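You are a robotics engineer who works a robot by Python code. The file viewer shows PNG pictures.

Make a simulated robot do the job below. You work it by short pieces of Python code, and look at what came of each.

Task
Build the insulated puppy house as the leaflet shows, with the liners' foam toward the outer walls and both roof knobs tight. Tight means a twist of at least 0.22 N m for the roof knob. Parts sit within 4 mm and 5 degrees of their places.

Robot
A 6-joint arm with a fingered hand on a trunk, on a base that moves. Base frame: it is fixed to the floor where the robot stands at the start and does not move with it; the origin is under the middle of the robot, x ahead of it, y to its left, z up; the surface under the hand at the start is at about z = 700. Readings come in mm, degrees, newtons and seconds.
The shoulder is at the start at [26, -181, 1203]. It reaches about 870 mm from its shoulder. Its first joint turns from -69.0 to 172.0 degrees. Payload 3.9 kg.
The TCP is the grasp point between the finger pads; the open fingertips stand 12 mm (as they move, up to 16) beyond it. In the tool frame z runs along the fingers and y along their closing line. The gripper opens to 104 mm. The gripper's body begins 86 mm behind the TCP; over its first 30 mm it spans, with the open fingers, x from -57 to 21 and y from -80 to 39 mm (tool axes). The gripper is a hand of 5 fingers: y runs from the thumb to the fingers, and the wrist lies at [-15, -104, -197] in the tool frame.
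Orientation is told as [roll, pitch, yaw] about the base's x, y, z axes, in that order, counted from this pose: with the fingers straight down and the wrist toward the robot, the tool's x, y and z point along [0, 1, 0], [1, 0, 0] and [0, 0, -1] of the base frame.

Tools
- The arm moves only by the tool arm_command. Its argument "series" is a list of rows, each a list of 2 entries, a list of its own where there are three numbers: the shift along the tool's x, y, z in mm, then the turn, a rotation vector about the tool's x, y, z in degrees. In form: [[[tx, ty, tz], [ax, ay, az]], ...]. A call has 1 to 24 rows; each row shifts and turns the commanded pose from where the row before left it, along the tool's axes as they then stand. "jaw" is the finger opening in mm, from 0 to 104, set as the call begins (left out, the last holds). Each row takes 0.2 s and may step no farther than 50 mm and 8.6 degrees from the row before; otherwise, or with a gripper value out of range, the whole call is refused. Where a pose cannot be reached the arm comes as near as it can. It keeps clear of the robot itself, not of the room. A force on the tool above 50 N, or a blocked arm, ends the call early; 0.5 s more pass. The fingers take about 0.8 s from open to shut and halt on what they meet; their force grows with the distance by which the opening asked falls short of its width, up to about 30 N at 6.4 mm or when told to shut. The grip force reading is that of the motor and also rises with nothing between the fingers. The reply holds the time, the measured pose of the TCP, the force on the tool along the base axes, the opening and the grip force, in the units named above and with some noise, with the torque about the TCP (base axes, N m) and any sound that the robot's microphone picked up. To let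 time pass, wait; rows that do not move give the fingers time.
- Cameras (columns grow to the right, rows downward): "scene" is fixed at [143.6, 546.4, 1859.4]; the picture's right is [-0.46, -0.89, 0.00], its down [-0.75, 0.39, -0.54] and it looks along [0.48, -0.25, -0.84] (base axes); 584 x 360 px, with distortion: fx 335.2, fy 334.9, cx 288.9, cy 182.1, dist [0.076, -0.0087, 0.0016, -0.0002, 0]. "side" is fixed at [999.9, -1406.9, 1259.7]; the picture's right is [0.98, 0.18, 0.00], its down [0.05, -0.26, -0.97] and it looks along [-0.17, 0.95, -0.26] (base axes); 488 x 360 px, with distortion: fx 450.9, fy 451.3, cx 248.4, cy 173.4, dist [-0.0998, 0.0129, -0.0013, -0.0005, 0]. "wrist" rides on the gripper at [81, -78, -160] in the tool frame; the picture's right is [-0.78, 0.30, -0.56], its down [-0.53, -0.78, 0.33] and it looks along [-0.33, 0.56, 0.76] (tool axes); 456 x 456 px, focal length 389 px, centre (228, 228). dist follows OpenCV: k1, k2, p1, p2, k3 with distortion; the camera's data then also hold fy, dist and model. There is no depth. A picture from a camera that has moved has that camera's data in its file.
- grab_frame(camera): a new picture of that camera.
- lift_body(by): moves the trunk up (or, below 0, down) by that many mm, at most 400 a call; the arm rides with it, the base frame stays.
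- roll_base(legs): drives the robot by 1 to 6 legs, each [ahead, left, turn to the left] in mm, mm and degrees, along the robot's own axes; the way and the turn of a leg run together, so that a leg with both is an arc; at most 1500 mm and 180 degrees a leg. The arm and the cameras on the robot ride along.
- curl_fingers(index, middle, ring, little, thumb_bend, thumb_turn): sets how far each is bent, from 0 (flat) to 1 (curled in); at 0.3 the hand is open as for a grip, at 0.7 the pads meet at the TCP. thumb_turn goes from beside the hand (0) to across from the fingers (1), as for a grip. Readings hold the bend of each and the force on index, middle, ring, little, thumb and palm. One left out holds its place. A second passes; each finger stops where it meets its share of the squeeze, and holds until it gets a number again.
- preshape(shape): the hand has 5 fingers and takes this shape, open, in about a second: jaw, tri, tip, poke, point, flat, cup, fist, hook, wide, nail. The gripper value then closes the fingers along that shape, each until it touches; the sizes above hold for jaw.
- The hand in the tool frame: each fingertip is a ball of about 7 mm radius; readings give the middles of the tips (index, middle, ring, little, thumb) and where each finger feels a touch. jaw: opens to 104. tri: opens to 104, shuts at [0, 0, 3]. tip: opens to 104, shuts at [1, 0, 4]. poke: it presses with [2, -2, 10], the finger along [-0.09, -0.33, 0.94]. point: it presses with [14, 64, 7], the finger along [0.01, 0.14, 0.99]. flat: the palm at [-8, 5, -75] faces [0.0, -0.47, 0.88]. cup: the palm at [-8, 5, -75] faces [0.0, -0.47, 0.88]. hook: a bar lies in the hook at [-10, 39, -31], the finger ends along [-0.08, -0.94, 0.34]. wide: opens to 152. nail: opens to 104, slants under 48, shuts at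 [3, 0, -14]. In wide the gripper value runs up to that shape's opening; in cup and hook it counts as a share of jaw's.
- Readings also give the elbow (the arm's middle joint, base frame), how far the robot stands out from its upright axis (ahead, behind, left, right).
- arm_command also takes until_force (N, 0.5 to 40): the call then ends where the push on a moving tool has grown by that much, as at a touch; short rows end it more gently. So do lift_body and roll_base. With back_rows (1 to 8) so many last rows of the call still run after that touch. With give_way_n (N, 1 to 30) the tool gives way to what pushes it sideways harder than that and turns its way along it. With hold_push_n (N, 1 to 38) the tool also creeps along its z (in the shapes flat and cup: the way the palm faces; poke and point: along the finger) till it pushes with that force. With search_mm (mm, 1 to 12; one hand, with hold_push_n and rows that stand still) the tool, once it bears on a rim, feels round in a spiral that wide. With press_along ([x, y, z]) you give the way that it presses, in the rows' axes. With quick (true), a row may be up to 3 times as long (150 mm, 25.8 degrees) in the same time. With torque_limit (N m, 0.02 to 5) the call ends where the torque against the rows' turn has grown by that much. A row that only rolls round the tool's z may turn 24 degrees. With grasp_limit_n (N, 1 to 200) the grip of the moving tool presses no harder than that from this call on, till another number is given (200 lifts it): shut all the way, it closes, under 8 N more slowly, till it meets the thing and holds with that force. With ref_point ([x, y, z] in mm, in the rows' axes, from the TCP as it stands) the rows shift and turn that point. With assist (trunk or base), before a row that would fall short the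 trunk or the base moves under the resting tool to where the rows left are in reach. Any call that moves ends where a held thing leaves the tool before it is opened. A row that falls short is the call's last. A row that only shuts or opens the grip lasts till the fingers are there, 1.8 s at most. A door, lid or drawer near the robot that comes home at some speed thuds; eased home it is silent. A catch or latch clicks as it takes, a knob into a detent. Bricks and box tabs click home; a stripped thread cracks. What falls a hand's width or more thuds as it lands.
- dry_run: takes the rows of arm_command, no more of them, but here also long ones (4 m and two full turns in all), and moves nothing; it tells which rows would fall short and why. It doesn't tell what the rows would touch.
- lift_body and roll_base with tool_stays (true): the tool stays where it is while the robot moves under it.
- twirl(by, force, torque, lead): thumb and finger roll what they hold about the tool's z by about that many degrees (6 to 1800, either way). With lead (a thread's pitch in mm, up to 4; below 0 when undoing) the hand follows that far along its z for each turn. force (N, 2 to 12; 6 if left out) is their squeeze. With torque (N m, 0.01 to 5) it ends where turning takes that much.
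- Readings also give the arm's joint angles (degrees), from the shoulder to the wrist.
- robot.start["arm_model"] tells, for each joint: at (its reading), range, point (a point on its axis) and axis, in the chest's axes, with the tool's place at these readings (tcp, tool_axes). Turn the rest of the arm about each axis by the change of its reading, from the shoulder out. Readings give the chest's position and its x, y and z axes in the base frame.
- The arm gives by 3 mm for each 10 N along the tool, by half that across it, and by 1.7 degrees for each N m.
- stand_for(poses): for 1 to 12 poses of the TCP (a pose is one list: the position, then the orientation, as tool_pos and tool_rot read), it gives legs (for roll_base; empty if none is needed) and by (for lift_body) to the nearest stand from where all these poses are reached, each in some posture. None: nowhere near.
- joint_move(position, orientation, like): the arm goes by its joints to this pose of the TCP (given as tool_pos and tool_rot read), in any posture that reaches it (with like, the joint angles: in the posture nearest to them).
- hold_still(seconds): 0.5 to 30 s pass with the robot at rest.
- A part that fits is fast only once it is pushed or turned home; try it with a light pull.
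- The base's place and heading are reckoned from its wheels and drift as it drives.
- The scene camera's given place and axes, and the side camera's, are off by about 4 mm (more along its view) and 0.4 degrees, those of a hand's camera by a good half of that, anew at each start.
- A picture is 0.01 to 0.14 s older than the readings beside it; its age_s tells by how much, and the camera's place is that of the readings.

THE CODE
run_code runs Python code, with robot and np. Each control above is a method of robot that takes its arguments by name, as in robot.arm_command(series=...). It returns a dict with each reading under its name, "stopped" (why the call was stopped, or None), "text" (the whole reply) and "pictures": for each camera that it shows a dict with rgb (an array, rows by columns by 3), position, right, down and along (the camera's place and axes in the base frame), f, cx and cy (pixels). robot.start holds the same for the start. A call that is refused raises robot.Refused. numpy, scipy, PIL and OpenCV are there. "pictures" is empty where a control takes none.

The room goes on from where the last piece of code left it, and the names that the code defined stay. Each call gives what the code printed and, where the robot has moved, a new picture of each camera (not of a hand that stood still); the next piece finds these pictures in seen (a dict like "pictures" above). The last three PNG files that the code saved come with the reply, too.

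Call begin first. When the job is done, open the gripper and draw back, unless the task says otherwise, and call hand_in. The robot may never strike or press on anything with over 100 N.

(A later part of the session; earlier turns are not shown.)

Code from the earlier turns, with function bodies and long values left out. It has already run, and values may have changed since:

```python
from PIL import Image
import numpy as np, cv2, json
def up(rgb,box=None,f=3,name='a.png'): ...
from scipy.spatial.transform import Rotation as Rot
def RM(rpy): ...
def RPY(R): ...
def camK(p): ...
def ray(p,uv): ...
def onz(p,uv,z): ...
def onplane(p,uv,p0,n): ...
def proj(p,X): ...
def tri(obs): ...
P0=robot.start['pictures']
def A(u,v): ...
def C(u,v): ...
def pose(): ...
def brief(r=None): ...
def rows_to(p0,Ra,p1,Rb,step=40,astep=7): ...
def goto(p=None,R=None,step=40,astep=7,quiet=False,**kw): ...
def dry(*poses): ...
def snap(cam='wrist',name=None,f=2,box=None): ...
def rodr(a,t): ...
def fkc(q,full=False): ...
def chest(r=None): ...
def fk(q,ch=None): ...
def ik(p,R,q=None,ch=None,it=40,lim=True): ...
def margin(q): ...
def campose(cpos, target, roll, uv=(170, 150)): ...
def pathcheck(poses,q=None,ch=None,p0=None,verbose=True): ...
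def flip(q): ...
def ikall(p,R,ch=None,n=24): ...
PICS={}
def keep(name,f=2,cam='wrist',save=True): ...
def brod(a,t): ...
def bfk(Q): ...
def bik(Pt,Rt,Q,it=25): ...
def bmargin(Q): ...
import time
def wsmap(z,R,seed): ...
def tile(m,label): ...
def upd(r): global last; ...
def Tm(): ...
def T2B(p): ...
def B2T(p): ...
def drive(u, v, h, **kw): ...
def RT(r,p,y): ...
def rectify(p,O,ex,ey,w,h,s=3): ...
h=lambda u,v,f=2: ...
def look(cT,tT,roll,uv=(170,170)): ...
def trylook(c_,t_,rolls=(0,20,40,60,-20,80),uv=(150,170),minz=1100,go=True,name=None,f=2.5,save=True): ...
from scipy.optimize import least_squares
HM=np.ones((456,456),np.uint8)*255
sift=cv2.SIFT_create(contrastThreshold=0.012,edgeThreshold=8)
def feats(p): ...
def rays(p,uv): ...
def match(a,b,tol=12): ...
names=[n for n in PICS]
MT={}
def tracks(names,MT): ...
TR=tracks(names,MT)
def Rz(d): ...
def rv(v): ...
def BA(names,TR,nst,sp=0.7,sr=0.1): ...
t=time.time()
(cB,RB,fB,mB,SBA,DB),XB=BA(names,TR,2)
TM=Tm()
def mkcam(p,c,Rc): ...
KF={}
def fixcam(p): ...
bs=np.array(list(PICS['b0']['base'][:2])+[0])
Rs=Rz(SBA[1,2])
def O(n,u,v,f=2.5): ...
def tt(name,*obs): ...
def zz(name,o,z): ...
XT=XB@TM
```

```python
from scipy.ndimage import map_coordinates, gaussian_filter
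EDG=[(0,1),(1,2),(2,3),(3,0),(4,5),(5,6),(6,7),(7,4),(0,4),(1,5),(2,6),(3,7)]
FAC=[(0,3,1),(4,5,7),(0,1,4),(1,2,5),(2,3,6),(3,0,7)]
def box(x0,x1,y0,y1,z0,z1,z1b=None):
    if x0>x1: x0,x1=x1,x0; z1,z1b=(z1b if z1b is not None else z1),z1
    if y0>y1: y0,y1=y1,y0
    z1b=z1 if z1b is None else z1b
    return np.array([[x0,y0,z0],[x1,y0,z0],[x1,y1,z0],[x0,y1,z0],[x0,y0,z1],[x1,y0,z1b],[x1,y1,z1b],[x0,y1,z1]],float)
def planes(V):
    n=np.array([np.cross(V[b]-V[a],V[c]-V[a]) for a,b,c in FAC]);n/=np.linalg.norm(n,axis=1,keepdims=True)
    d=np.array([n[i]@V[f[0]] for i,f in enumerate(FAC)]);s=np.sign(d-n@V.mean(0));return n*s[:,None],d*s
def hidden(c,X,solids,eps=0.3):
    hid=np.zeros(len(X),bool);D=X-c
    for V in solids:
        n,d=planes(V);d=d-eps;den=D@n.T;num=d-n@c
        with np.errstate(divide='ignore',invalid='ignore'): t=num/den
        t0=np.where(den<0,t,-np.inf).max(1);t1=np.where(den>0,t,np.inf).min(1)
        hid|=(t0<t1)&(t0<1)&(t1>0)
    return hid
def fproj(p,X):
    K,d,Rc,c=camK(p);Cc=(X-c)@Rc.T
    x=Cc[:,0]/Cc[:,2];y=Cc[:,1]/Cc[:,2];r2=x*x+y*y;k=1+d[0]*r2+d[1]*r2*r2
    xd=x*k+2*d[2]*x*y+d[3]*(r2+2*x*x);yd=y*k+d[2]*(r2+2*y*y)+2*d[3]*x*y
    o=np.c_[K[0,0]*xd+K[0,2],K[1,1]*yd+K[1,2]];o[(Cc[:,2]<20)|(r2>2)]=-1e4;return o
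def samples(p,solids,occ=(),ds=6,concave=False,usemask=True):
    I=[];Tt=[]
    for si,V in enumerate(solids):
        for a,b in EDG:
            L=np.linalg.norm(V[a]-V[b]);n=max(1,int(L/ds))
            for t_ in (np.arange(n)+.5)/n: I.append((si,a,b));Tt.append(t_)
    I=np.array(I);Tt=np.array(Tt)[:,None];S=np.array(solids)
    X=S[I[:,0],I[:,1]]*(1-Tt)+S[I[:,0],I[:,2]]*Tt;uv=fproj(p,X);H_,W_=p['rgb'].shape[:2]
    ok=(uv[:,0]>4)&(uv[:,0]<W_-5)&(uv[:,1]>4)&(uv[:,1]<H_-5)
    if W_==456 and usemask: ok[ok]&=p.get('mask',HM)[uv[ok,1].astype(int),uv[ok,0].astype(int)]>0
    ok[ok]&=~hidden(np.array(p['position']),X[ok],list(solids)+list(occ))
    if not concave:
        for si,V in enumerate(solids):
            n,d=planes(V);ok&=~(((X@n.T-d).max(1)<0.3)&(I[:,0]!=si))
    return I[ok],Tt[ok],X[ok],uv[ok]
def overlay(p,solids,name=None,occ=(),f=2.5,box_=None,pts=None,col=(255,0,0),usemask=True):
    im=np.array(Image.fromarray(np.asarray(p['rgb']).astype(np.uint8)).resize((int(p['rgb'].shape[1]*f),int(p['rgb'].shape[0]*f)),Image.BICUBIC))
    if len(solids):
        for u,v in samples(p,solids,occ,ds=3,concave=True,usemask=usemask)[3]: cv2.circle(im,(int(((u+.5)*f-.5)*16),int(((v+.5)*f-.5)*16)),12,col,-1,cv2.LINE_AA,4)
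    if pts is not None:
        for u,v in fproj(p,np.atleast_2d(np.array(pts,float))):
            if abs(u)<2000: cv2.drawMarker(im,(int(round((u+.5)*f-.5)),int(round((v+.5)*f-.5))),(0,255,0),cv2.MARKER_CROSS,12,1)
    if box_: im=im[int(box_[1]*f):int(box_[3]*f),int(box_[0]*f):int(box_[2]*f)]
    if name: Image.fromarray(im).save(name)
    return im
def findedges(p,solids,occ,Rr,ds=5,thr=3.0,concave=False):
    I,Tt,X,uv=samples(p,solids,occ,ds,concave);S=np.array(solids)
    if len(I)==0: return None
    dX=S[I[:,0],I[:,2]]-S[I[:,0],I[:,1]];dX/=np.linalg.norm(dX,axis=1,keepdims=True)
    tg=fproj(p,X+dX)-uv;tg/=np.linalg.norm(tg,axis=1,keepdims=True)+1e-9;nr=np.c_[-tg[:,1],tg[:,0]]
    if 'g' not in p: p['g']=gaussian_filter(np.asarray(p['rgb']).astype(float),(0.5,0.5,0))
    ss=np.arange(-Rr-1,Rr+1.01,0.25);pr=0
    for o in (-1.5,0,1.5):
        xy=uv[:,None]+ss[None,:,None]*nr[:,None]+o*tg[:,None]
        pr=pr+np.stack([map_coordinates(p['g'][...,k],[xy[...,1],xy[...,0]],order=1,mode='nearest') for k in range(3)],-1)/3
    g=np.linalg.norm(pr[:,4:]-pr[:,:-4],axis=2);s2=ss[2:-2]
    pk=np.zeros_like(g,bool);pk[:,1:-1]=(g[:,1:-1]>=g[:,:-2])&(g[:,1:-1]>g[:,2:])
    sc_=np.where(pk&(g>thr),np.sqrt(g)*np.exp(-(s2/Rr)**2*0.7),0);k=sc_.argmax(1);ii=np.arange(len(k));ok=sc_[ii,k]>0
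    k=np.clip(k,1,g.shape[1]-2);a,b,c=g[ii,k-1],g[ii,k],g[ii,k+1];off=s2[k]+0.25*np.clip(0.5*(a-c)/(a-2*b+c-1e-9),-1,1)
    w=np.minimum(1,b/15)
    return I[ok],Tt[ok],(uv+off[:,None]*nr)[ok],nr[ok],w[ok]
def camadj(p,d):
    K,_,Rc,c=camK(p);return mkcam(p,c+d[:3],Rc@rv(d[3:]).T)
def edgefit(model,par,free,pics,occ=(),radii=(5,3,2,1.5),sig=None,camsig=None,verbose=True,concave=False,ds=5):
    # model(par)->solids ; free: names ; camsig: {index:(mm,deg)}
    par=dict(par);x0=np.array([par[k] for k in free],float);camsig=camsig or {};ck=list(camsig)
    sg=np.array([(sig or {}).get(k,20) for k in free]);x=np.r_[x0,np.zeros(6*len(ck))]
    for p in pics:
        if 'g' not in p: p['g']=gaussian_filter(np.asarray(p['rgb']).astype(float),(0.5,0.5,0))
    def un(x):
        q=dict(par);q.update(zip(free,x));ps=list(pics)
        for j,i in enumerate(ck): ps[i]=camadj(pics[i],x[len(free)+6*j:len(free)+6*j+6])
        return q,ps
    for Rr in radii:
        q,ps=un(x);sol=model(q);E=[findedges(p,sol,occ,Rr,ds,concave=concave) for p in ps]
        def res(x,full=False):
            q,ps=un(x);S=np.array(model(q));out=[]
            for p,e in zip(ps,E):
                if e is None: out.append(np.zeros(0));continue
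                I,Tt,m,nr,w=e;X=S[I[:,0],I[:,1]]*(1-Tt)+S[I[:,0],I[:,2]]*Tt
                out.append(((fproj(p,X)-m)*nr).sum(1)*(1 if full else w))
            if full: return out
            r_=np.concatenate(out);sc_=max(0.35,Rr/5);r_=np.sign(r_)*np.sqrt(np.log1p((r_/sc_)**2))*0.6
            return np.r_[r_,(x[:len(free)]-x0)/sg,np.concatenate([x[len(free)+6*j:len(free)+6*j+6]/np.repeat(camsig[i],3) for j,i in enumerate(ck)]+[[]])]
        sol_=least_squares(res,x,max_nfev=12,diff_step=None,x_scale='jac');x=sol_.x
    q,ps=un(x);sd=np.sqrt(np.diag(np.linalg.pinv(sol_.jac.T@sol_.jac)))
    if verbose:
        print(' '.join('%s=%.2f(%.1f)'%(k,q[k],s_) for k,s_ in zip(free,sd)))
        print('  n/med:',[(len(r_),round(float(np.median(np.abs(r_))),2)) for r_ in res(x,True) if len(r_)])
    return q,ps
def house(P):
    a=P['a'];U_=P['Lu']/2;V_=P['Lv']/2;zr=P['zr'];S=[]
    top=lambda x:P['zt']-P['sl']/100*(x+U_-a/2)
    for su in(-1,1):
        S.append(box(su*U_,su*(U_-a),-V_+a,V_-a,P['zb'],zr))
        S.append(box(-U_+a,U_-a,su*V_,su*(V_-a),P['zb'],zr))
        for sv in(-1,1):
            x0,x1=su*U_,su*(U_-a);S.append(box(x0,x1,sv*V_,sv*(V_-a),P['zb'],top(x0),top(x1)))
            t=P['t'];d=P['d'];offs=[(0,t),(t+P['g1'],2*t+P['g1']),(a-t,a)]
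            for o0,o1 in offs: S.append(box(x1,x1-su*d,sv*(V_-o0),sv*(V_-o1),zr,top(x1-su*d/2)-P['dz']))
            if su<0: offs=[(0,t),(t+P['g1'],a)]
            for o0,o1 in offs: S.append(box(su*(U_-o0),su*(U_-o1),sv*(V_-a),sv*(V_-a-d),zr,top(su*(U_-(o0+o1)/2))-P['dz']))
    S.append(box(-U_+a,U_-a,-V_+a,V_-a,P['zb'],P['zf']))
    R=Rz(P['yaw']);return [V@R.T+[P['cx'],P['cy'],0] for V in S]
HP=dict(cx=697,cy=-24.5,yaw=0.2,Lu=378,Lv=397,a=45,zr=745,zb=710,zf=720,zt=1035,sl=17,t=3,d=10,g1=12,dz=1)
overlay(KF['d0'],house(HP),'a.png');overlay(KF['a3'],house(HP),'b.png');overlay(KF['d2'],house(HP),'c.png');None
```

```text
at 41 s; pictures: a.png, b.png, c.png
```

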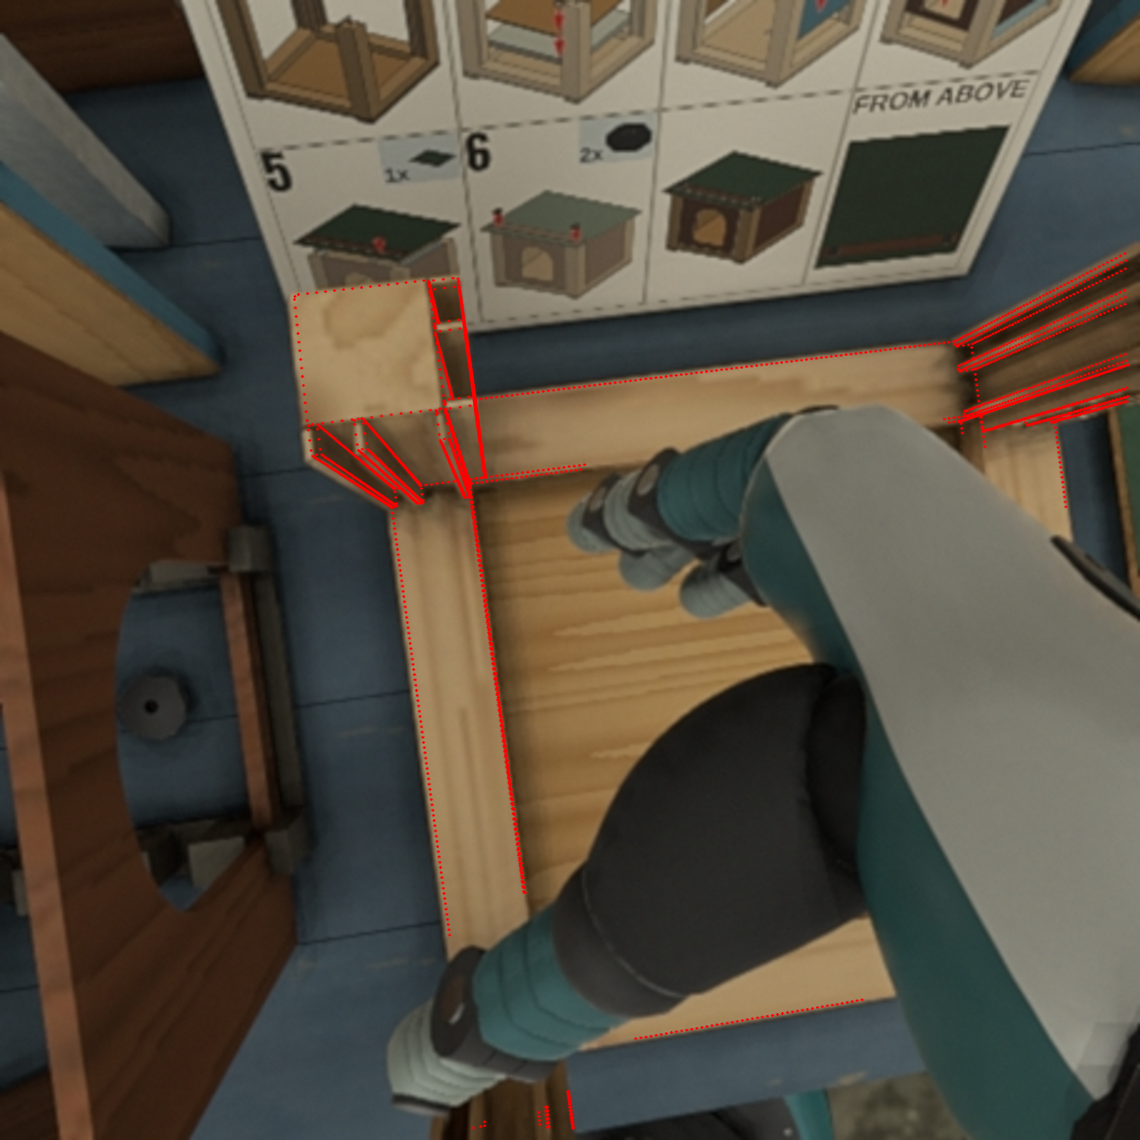

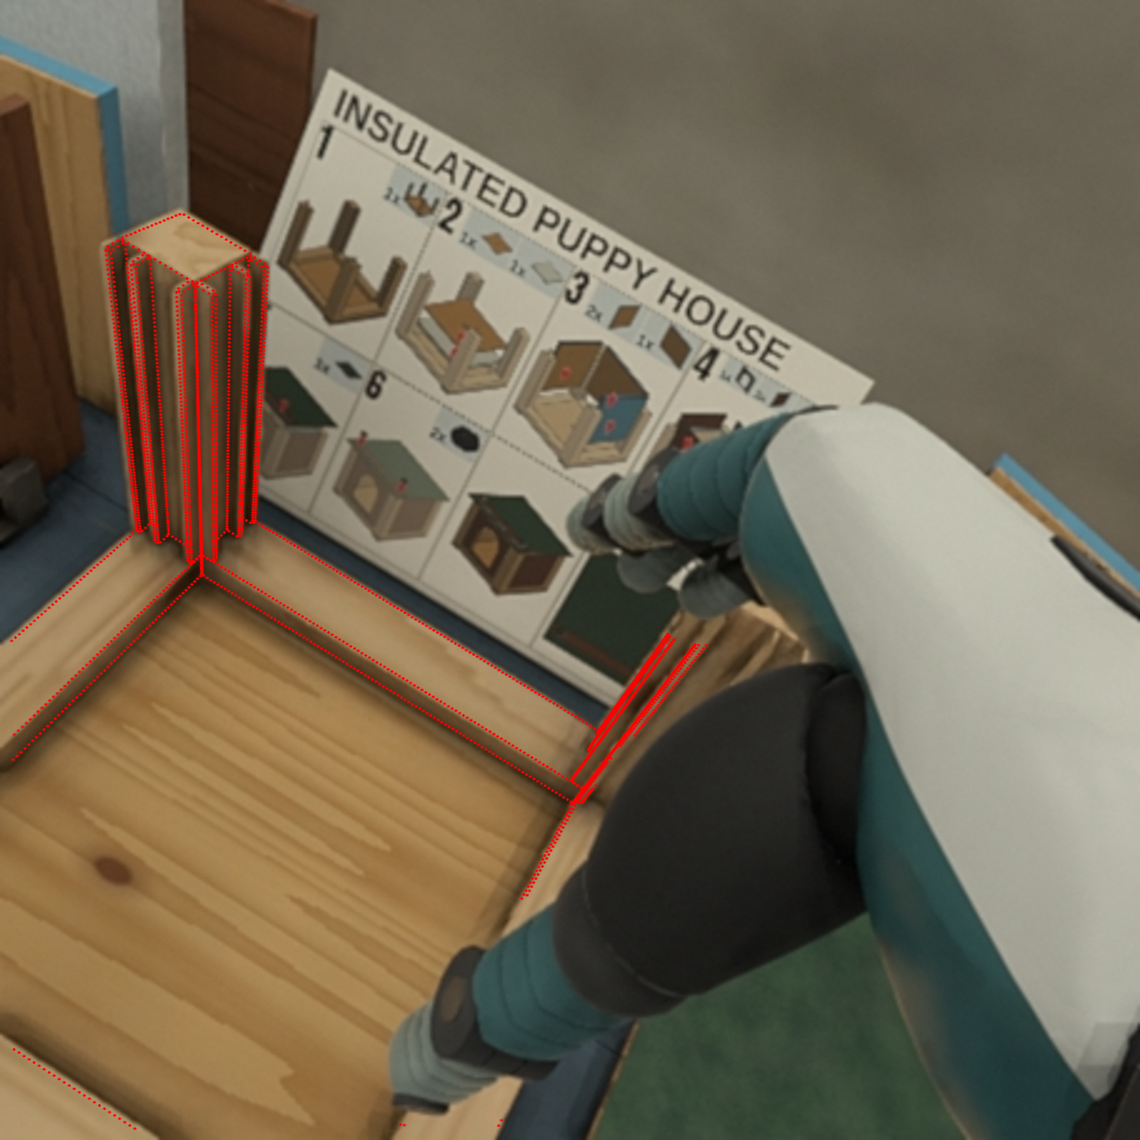

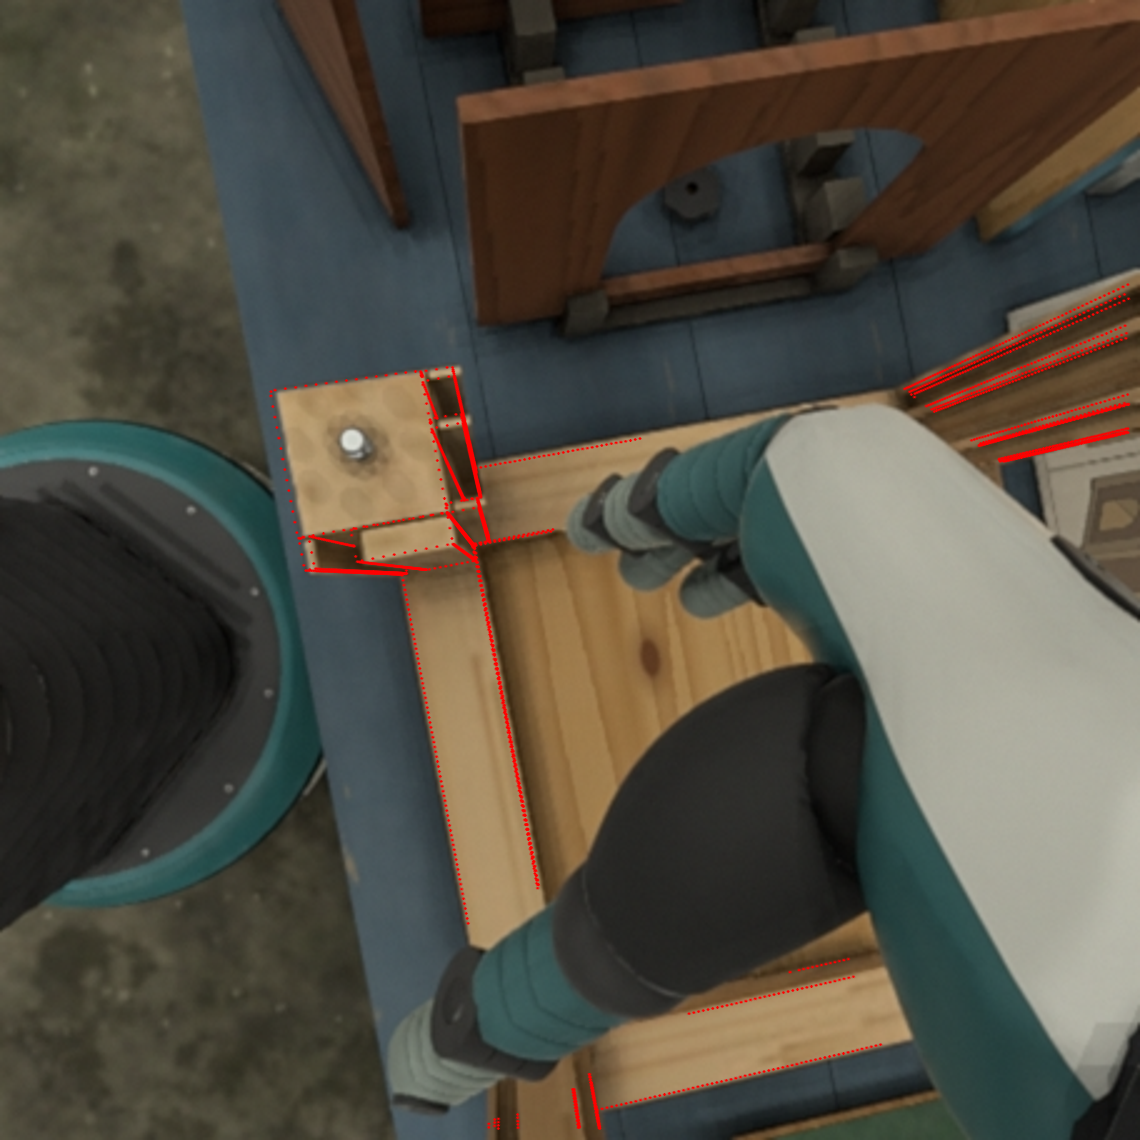

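```python
t=time.time()
nm=['s0','a1','a2','a3','b1','b2','b3','b4','b5','c0','c1','c2','d0','d2']
HP,ps=edgefit(house,HP,['cx','cy','yaw','Lu','Lv','a','zr','zt','sl','t','d','g1','dz'],[KF[n] for n in nm],radii=(3,2,1.5),camsig={i:(0.4,0.05) for i in range(len(nm))},ds=8)
print(time.time()-t)
overlay(ps[nm.index('d2')],house(HP),'a.png',f=8,box_=(95,135,215,245));overlay(ps[nm.index('d0')],house(HP),'b.png',f=8,box_=(100,100,220,215))
up(KF['a2']['rgb'],(0,295,130,430),8,'c.png');None
```

```text
cx=697.23(0.1) cy=-23.73(0.1) yaw=0.22(0.0) Lu=380.58(0.2) Lv=400.80(0.3) a=48.48(0.1) zr=745.20(0.4) zt=1021.15(0.5) sl=13.27(0.2) t=5.40(0.0) d=9.65(0.0) g1=10.96(0.1) dz=-3.59(0.3)
  n/med: [(388, 0.12), (444, 0.14), (903, 0.16), (648, 0.2), (488, 0.2), (184, 0.18), (327, 0.17), (325, 0.16), (524, 0.17), (202, 0.13), (112, 0.14), (134, 0.19), (703, 0.16), (729, 0.19)]
13.626720905303955
at 41 s; pictures: a.png, b.png, c.png
```

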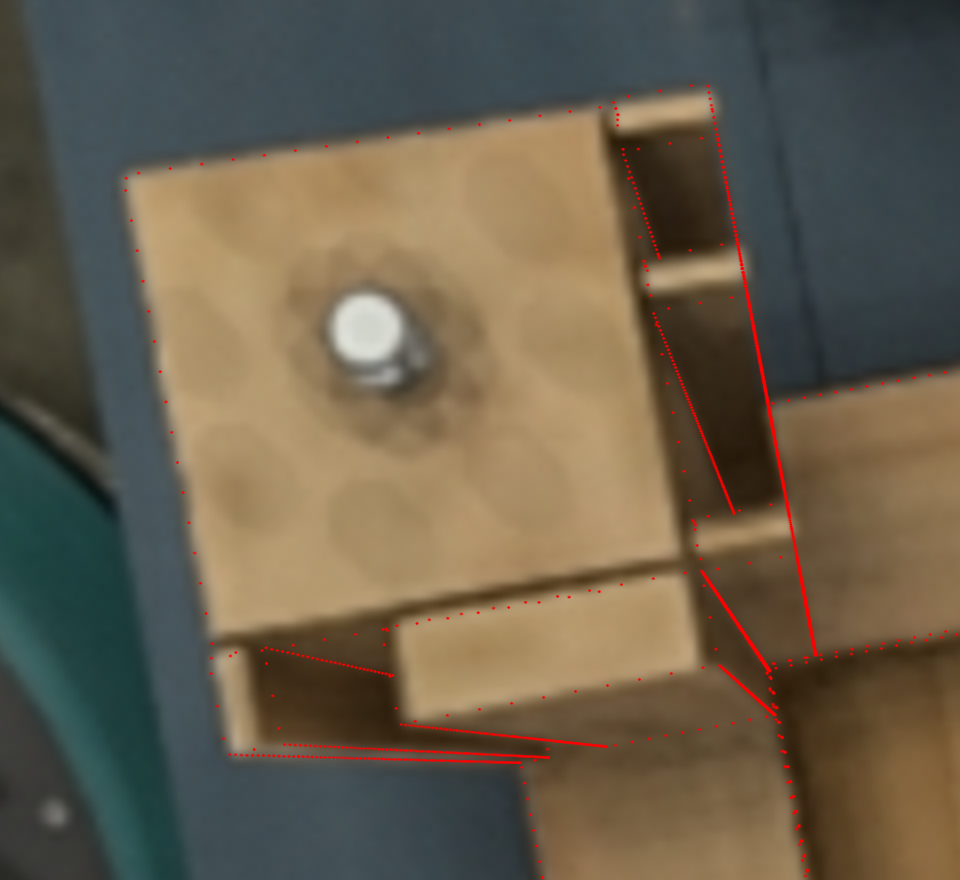

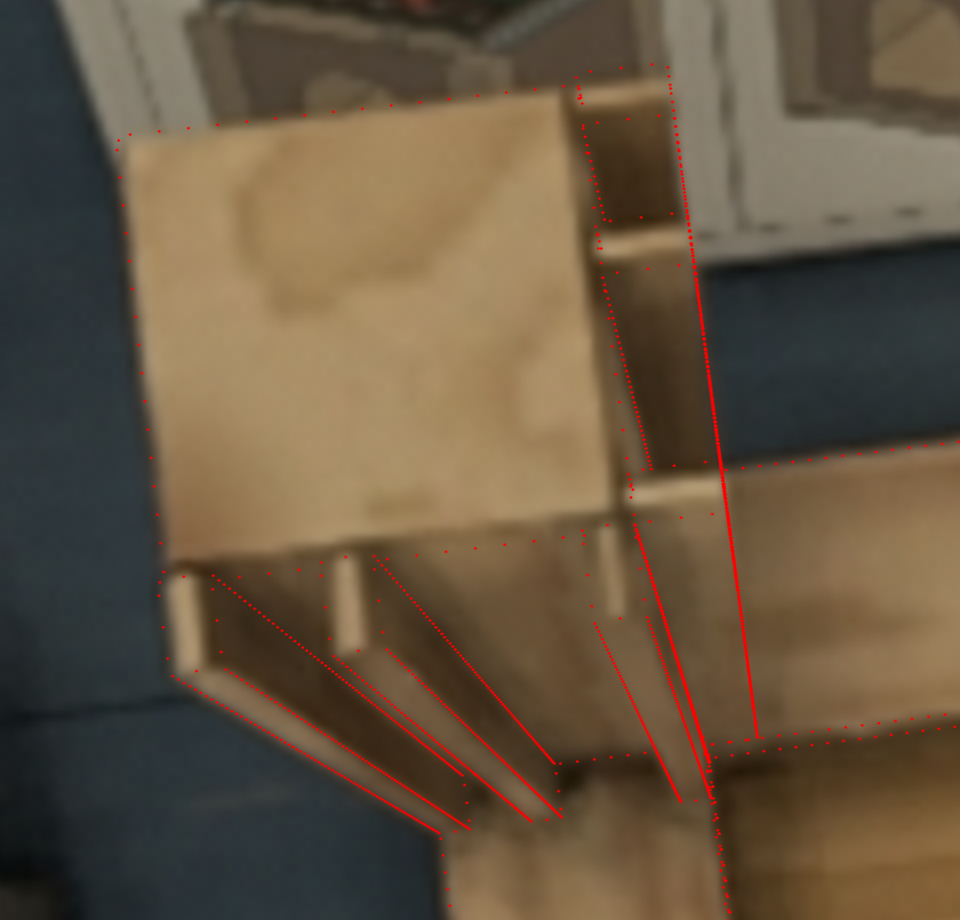

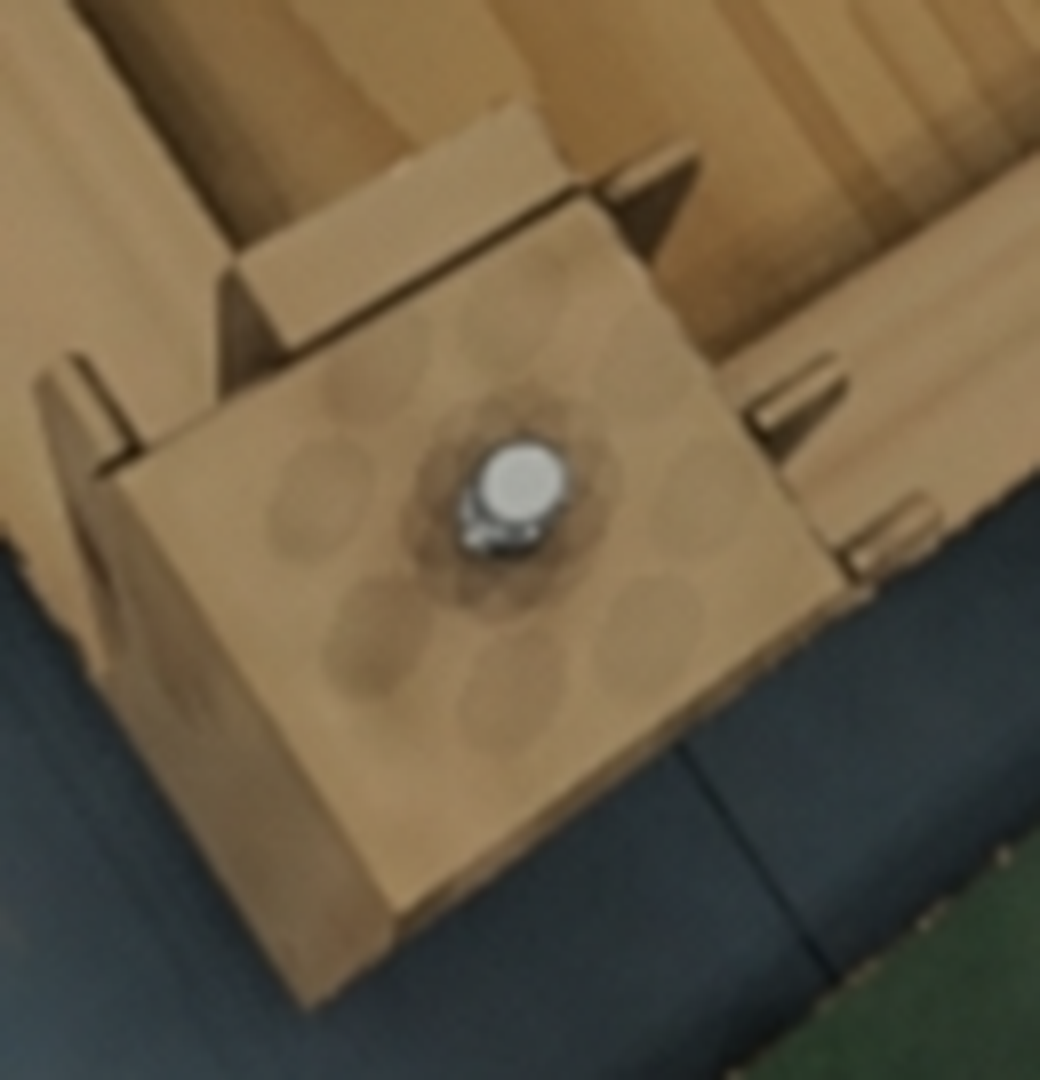

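```python
HP.update(Lu=380,Lv=400,a=48,t=4,d=10,g1=13,zt=1030,sl=15,dz=1)
_,ps=edgefit(house,HP,['zf'],[KF['scene'],KF['side']],radii=(4,2.5,1.5),camsig={0:(5,.4),1:(5,.4)},sig={'zf':0.01},ds=6)
print(ps[0]['position']-KF['scene']['position'],ps[1]['position']-KF['side']['position'])
SC,SD=ps
def As(u,v): return (SC,A(u,v))
zz('foam near bottom back',O('d0',168,246),700);zz('foam far top',As(62,490),998);zz('foam near top',As(410,362),998)
zz('linA near bottom',O('d0',218,372),700);zz('linA near top',O('c0',556,576),933)
zz('wall2 near bottom',O('c0',665,657),700);tt('wall2 near top',As(400,302),O('a3',254,13,2))
zz('wall1 near bottom',O('d2',400,229),700);tt('wall1 near top',As(682,840),O('c2',20,770));zz('wall1 far top',As(404,1218),940);zz('wall1 far bot',As(472,1268),700)
zz('floor front',O('c2',0,335),1010);zz('floor front',As(465,985),1010)
zz('backwall front',O('c2',45,530),939);zz('door back',O('c0',473,599),990)
zz('backliner front',As(270,1095),942);zz('backliner front bot',As(365,1158),700)
tt('linB left top',O('a0',104,158,1),O('a1',582,214,2),As(905,100));tt('linB right top',O('a0',201,266,1),O('s0',316,86,1),As(1125,52))
zz('linB left bottom',O('a1',412,355,2),700)
for n,o in [('roofFL',O('s0',60,314,1)),('roofBL',O('s0',137,109,1)),('roofBL',O('a1',332,403,2)),('roofBR',As(1232,200)),('roofFL',As(1258,634)),('batten',O('s0',86,265,1)),('batten',O('s0',78,291,1)),('hole',O('s0',103,285,1))]: zz(n,o,708)
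tt('roofBL',O('s0',137,109,1),O('a1',332,403,2));tt('knobR',O('s0',214,134,1),O('a1',469,516,2),O('a0',97,313,1))
```

```text
zf=720.00(0.0)
  n/med: [(1869, 0.31), (1774, 0.37)]
[ 5.2 -1.6  0.8] [-4.9 -3.8  1.1]
foam near bottom back [1007.8  291.5  700. ]
foam far top [1068.5  566.2  998. ]
foam near top [1027.   285.8  998. ]
linA near bottom [928.4 271.8 700. ]
linA near top [950.9 282.2 933. ]
wall2 near bottom [1109.8  252.9  700. ]
wall2 near top [1116.6  251.8  973.9] [0.2 0.2]
wall1 near bottom [542.8 339.9 700. ]
wall1 near top [548.3 342.7 974.1] [0.5 0.5]
wall1 far top [465.4 610.3 940. ]
wall1 far bot [463.4 611.  700. ]
floor front [ 605.7  511.  1010. ]
floor front [ 540.1  511.9 1010. ]
backwall front [581.1 453.7 939. ]
door back [882.3 269.3 990. ]
backliner front [579.4 644.1 942. ]
backliner front bot [580.7 640.1 700. ]
linB left top [1057.8 -290.3  975. ] [0.2 0.7 0.5]
linB right top [1009.6 -561.2  936.9] [2.1 2.7 0.6]
linB left bottom [1057.  -290.8  700. ]
roofFL [ 473.9 -282.   708. ]
roofBL [ 917.7 -277.1  708. ]
roofBL [ 925.2 -279.   708. ]
roofBR [ 917.2 -727.8  708. ]
roofFL [ 478.3 -285.7  708. ]
batten [ 561.3 -292.3  708. ]
batten [ 516.2 -295.   708. ]
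hole [ 539.  -329.4  708. ]
roofBL [ 940.2 -279.3  685.1] [1.6 1.6]
knobR [ 976.8 -463.5  700.3] [1.4 1.4 1.2]
at 41 s; pictures: none, as the robot has not moved
```

```python
def panel(P):
    # local x along the length (yaw), y across; h0 at -x end, h1 at +x end; lean about local x
    V=box(-P['L']/2,P['L']/2,-P['th']/2,P['th']/2,0,P['h']+P['dh']/2,P['h']-P['dh']/2)
    R=Rz(P['yaw'])@rv([P['lean'],P.get('tip',0),0]);return [V@R.T+[P['cx'],P['cy'],P['z0']]]
def mk(a,b,th,h,dh=0,z0=700):
    a=np.array(a,float);b=np.array(b,float);d=b-a
    return dict(cx=(a[0]+b[0])/2,cy=(a[1]+b[1])/2,yaw=np.degrees(np.arctan2(d[1],d[0])),L=np.linalg.norm(d),th=th,h=h,dh=dh,z0=z0,lean=0)
PP=dict(foam=mk((1003,293),(1061,570),18,298),linA=mk((920,274),(938,552),20,254,42),wall2=mk((1112,252),(1150,530),11,254,42),wall1=mk((548,341),(468,611),11,254,42),
 floor=mk((593,509),(873,509),6,300,0,710),backwall=mk((581,458),(881,461),11,230,0,710),door=mk((581,272),(882,274),11,280,0,710),backliner=mk((580,640),(882,642),20,232,0,710),linB=mk((1067,-292),(1019,-565),20,254,42))
def others(k=None): return [panel(v)[0] for n,v in PP.items() if n!=k]+house(HP)
allp=lambda:[panel(v)[0] for v in PP.values()]
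overlay(KF['c1'],allp(),'a.png');overlay(SC,allp(),'b.png',occ=house(HP),f=4,box_=(100,40,400,360));overlay(KF['b0'],allp(),'c.png');None
```

```text
at 41 s; pictures: a.png, b.png, c.png
```

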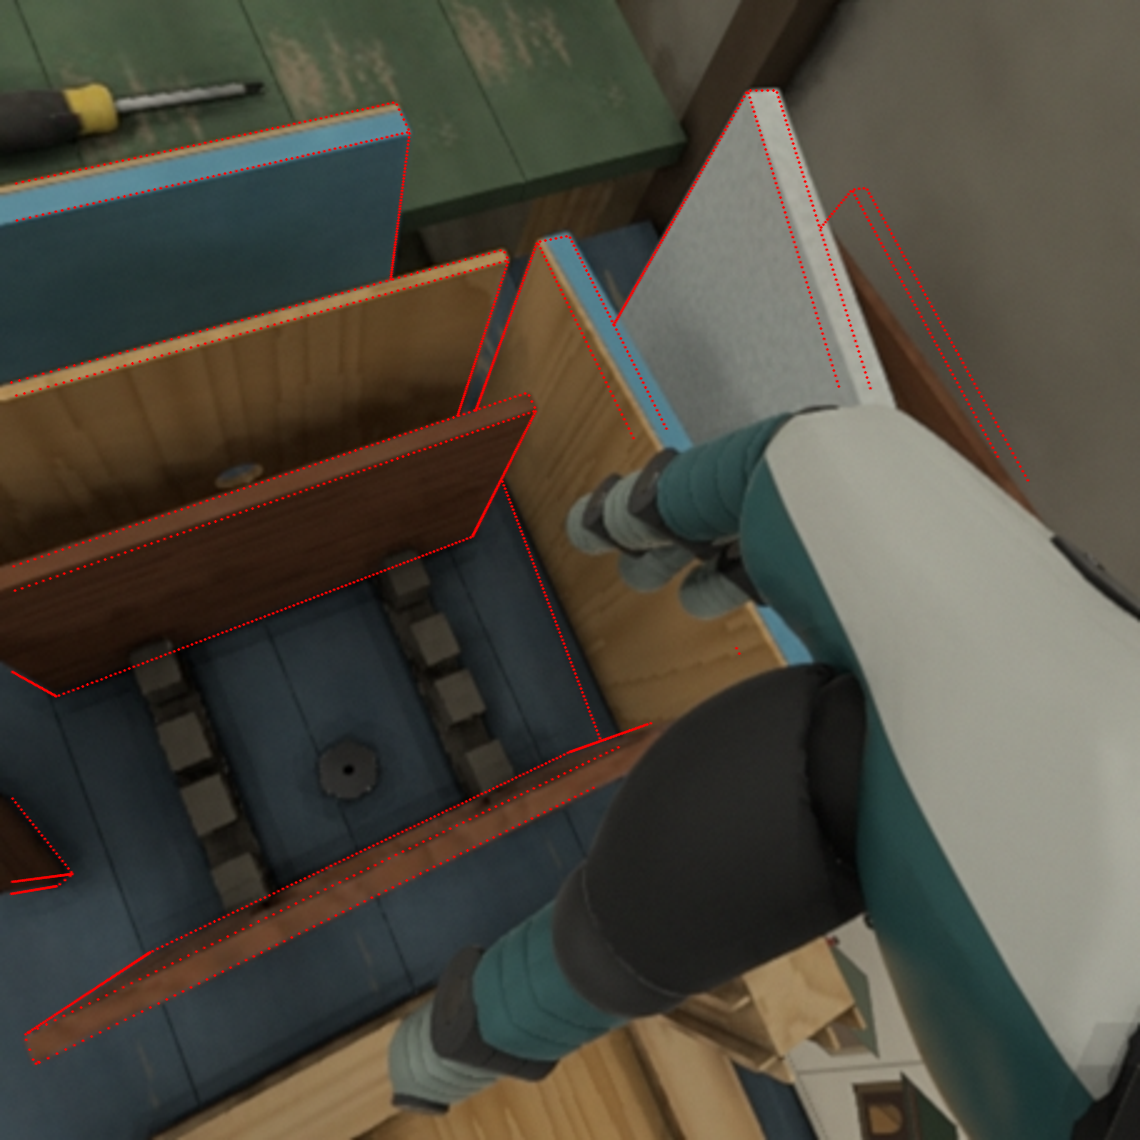

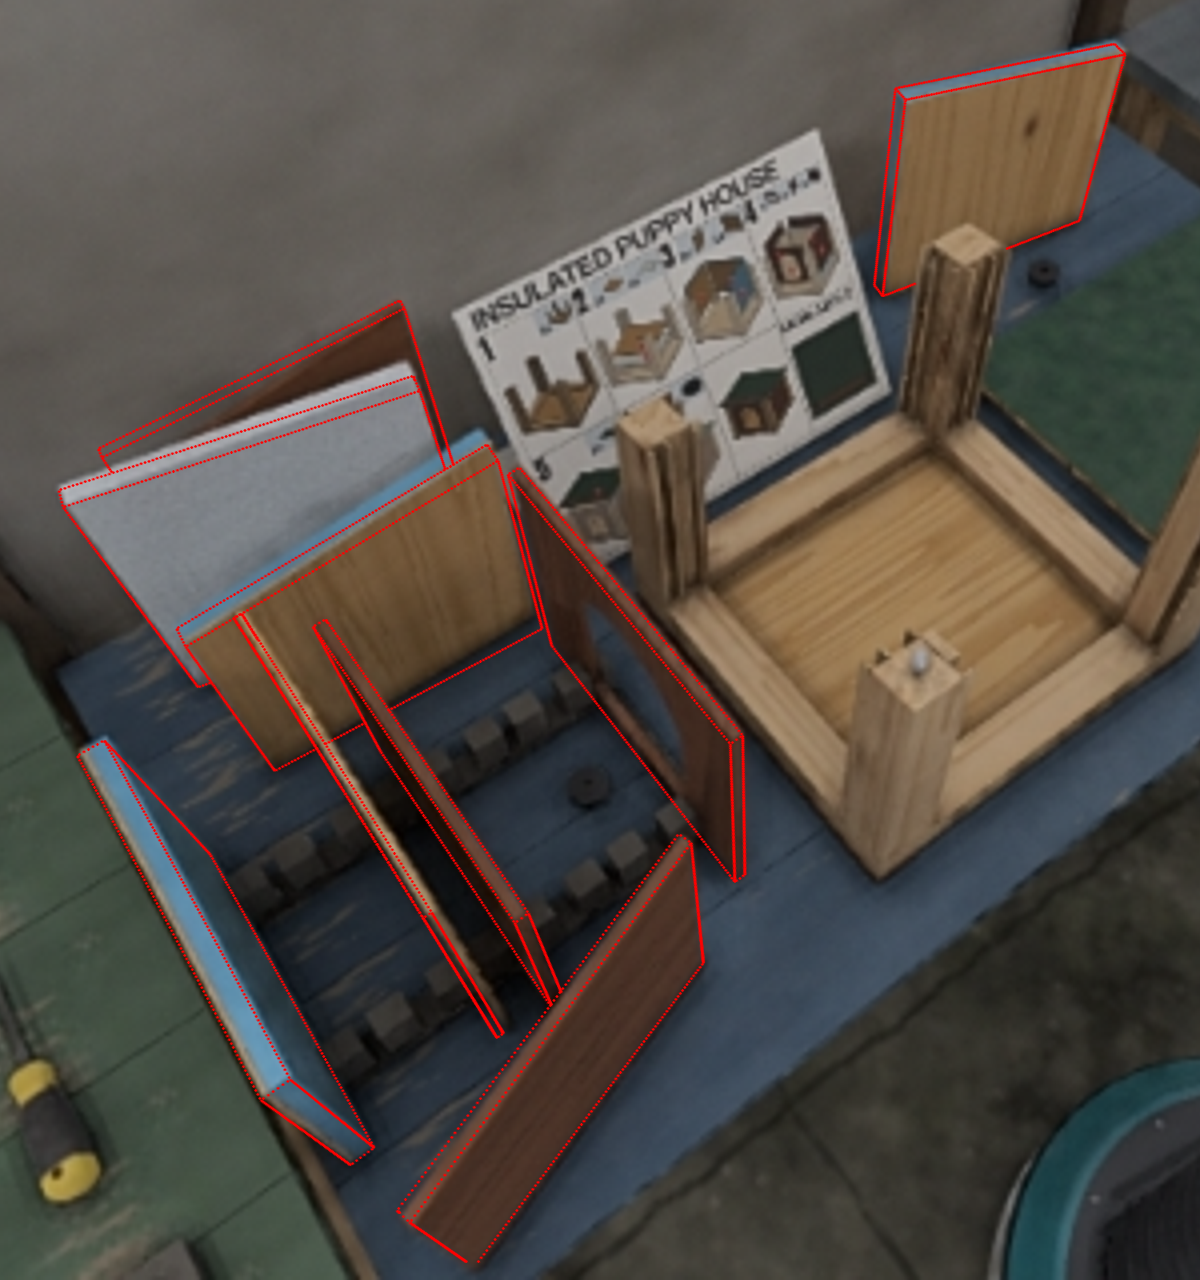

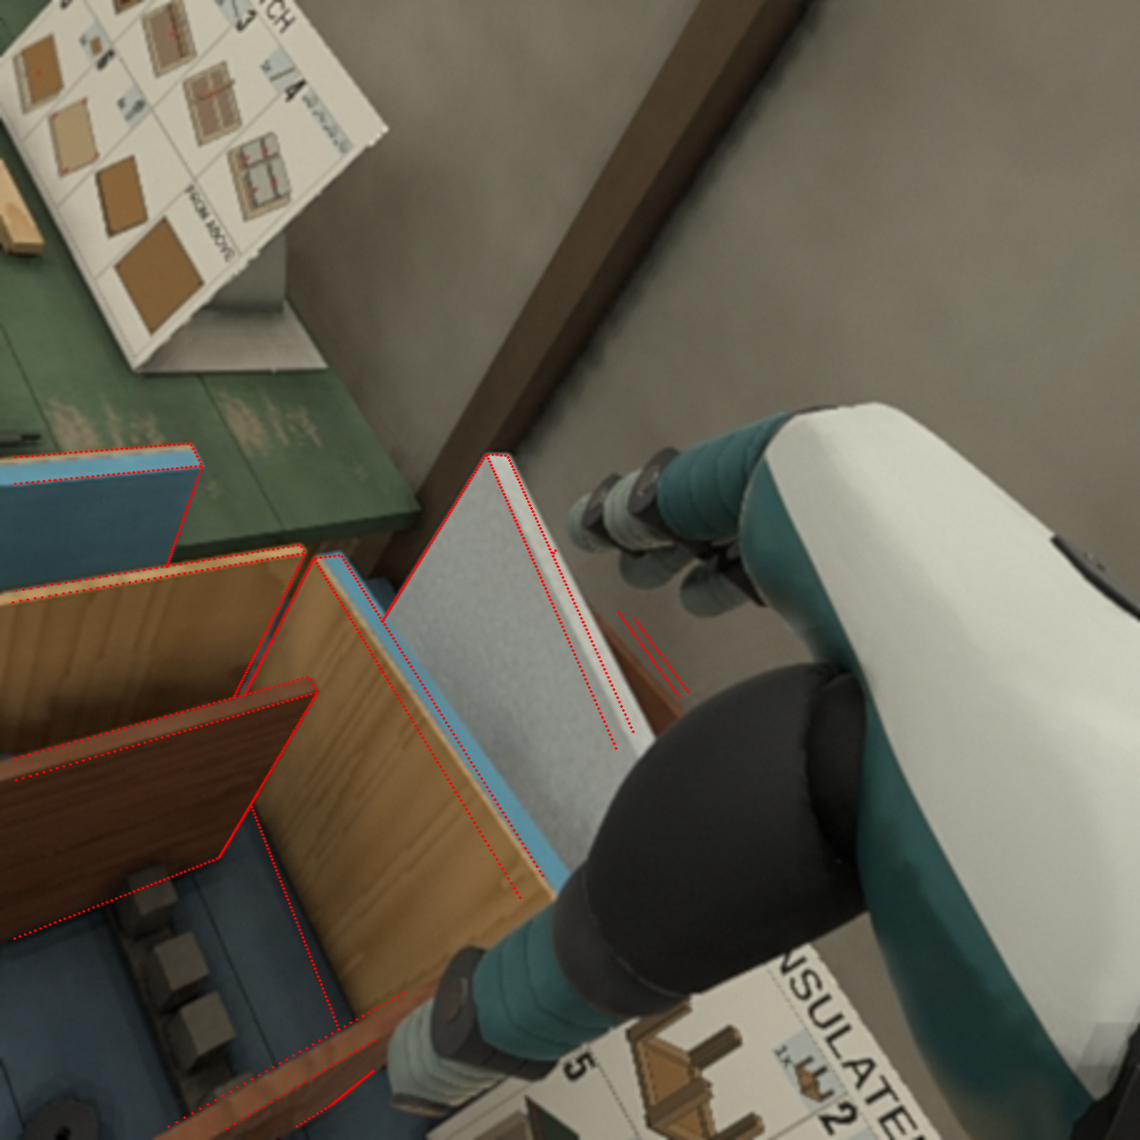

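```python
PP['foam']=mk((1017,291),(1061,570),18,298);PP['linA']=mk((934,272),(939,552),20,254,42);PP['wall2']=mk((1112,252),(1120,533),11,254,42)
pics=[KF[n] for n in ['s0','a0','a1','a2','a3','b0','b1','b4','b5','c0','c1','c2','d0','d2']]+[SC]
rack=[box(640,665,250,680,700,740),box(795,820,250,680,700,740)]
leaf=[np.array([[926,-205,700],[1100,-205,700],[1100,200,700],[926,200,700],[926,-205,701],[1100,-205,955],[1100,200,955],[926,200,701.]])]
for it in range(2):
  for k in PP:
    fr=['cx','cy','yaw','L','th','h','lean']+(['dh'] if PP[k]['dh'] else [])+(['z0'] if PP[k]['z0']>704 else [])
    if it: print(k,end=' ')
    PP[k],_=edgefit(panel,PP[k],fr,pics,occ=others(k)+rack+leaf,radii=(5,3,2,1.5) if it==0 else (2,1.5),sig=dict(lean=1,th=3,L=5,z0=4),verbose=it==1)
overlay(KF['c1'],allp(),'a.png');overlay(SC,allp(),'b.png',occ=house(HP),f=4,box_=(100,40,400,360));None
```

```text
foam cx=1037.78(0.2) cy=429.45(0.1) yaw=81.34(0.0) L=281.08(0.2) th=19.92(0.1) h=300.44(0.2) lean=0.02(0.0)
  n/med: [(3, 0.1), (57, 0.22), (128, 0.08), (54, 0.13), (120, 0.09), (215, 0.11), (125, 0.08), (162, 0.08), (85, 0.15), (16, 0.14), (202, 0.34)]
linA cx=937.57(0.1) cy=411.26(0.1) yaw=90.19(0.0) L=281.94(0.3) th=19.78(0.1) h=255.29(0.2) lean=0.00(0.0) dh=38.75(0.5)
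  n/med: [(6, 0.21), (77, 0.31), (174, 0.08), (12, 0.09), (131, 0.17), (307, 0.13), (149, 0.09), (135, 0.09), (93, 0.15), (61, 0.48), (272, 0.31)]
wall2 cx=1106.36(0.6) cy=393.56(2.5) yaw=92.34(0.3) L=281.14(5.0) th=9.51(0.2) h=255.39(0.9) lean=0.57(0.1) dh=37.84(1.8)
  n/med: [(22, 0.84), (76, 0.39), (38, 0.13), (63, 0.55), (29, 0.49), (109, 0.28), (97, 0.16), (60, 0.09), (102, 0.11), (37, 0.54), (124, 0.24)]
wall1 cx=505.33(0.2) cy=476.85(0.2) yaw=106.44(0.1) L=280.81(0.3) th=9.35(0.2) h=251.76(1.4) lean=0.09(0.1) dh=50.96(2.9)
  n/med: [(37, 0.24), (107, 0.11), (4, 1.36), (126, 0.13), (264, 0.15)]
floor cx=731.08(0.1) cy=500.29(0.2) yaw=0.20(0.0) L=280.18(0.2) th=6.42(0.1) h=305.35(3.8) lean=-1.07(0.1) z0=708.96(3.8)
  n/med: [(88, 0.11), (72, 0.59), (122, 0.26), (154, 0.07), (346, 0.12)]
backwall cx=731.25(0.1) cy=460.27(0.2) yaw=0.18(0.0) L=300.58(0.3) th=9.88(0.1) h=231.82(0.8) lean=0.11(0.1) z0=710.22(0.7)
  n/med: [(132, 0.08), (142, 0.21), (216, 0.19), (262, 0.1), (24, 0.5), (298, 0.23)]
door cx=731.91(0.1) cy=272.03(0.1) yaw=0.18(0.0) L=300.87(0.1) th=9.95(0.1) h=280.37(0.5) lean=-0.03(0.0) z0=710.26(0.5)
  n/med: [(61, 0.13), (70, 0.11), (54, 0.18), (158, 0.19), (232, 0.12), (241, 0.18), (198, 0.11), (291, 0.35), (334, 0.45)]
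backliner cx=731.33(0.3) cy=639.56(0.3) yaw=0.16(0.0) L=300.21(0.6) th=20.24(0.1) h=231.54(2.6) lean=0.20(0.1) z0=712.64(2.6)
  n/med: [(69, 0.16), (57, 0.17), (117, 0.09), (127, 0.06), (315, 0.07)]
linB cx=1044.12(0.2) cy=-429.75(0.1) yaw=-98.52(0.1) L=282.40(0.2) th=20.04(0.3) h=255.36(0.3) lean=0.09(0.1) dh=39.01(0.4)
  n/med: [(270, 0.14), (276, 0.12), (128, 0.09), (15, 0.08), (37, 0.38), (24, 0.19), (26, 0.15), (30, 0.28), (295, 0.2)]
at 41 s; pictures: a.png, b.png
```

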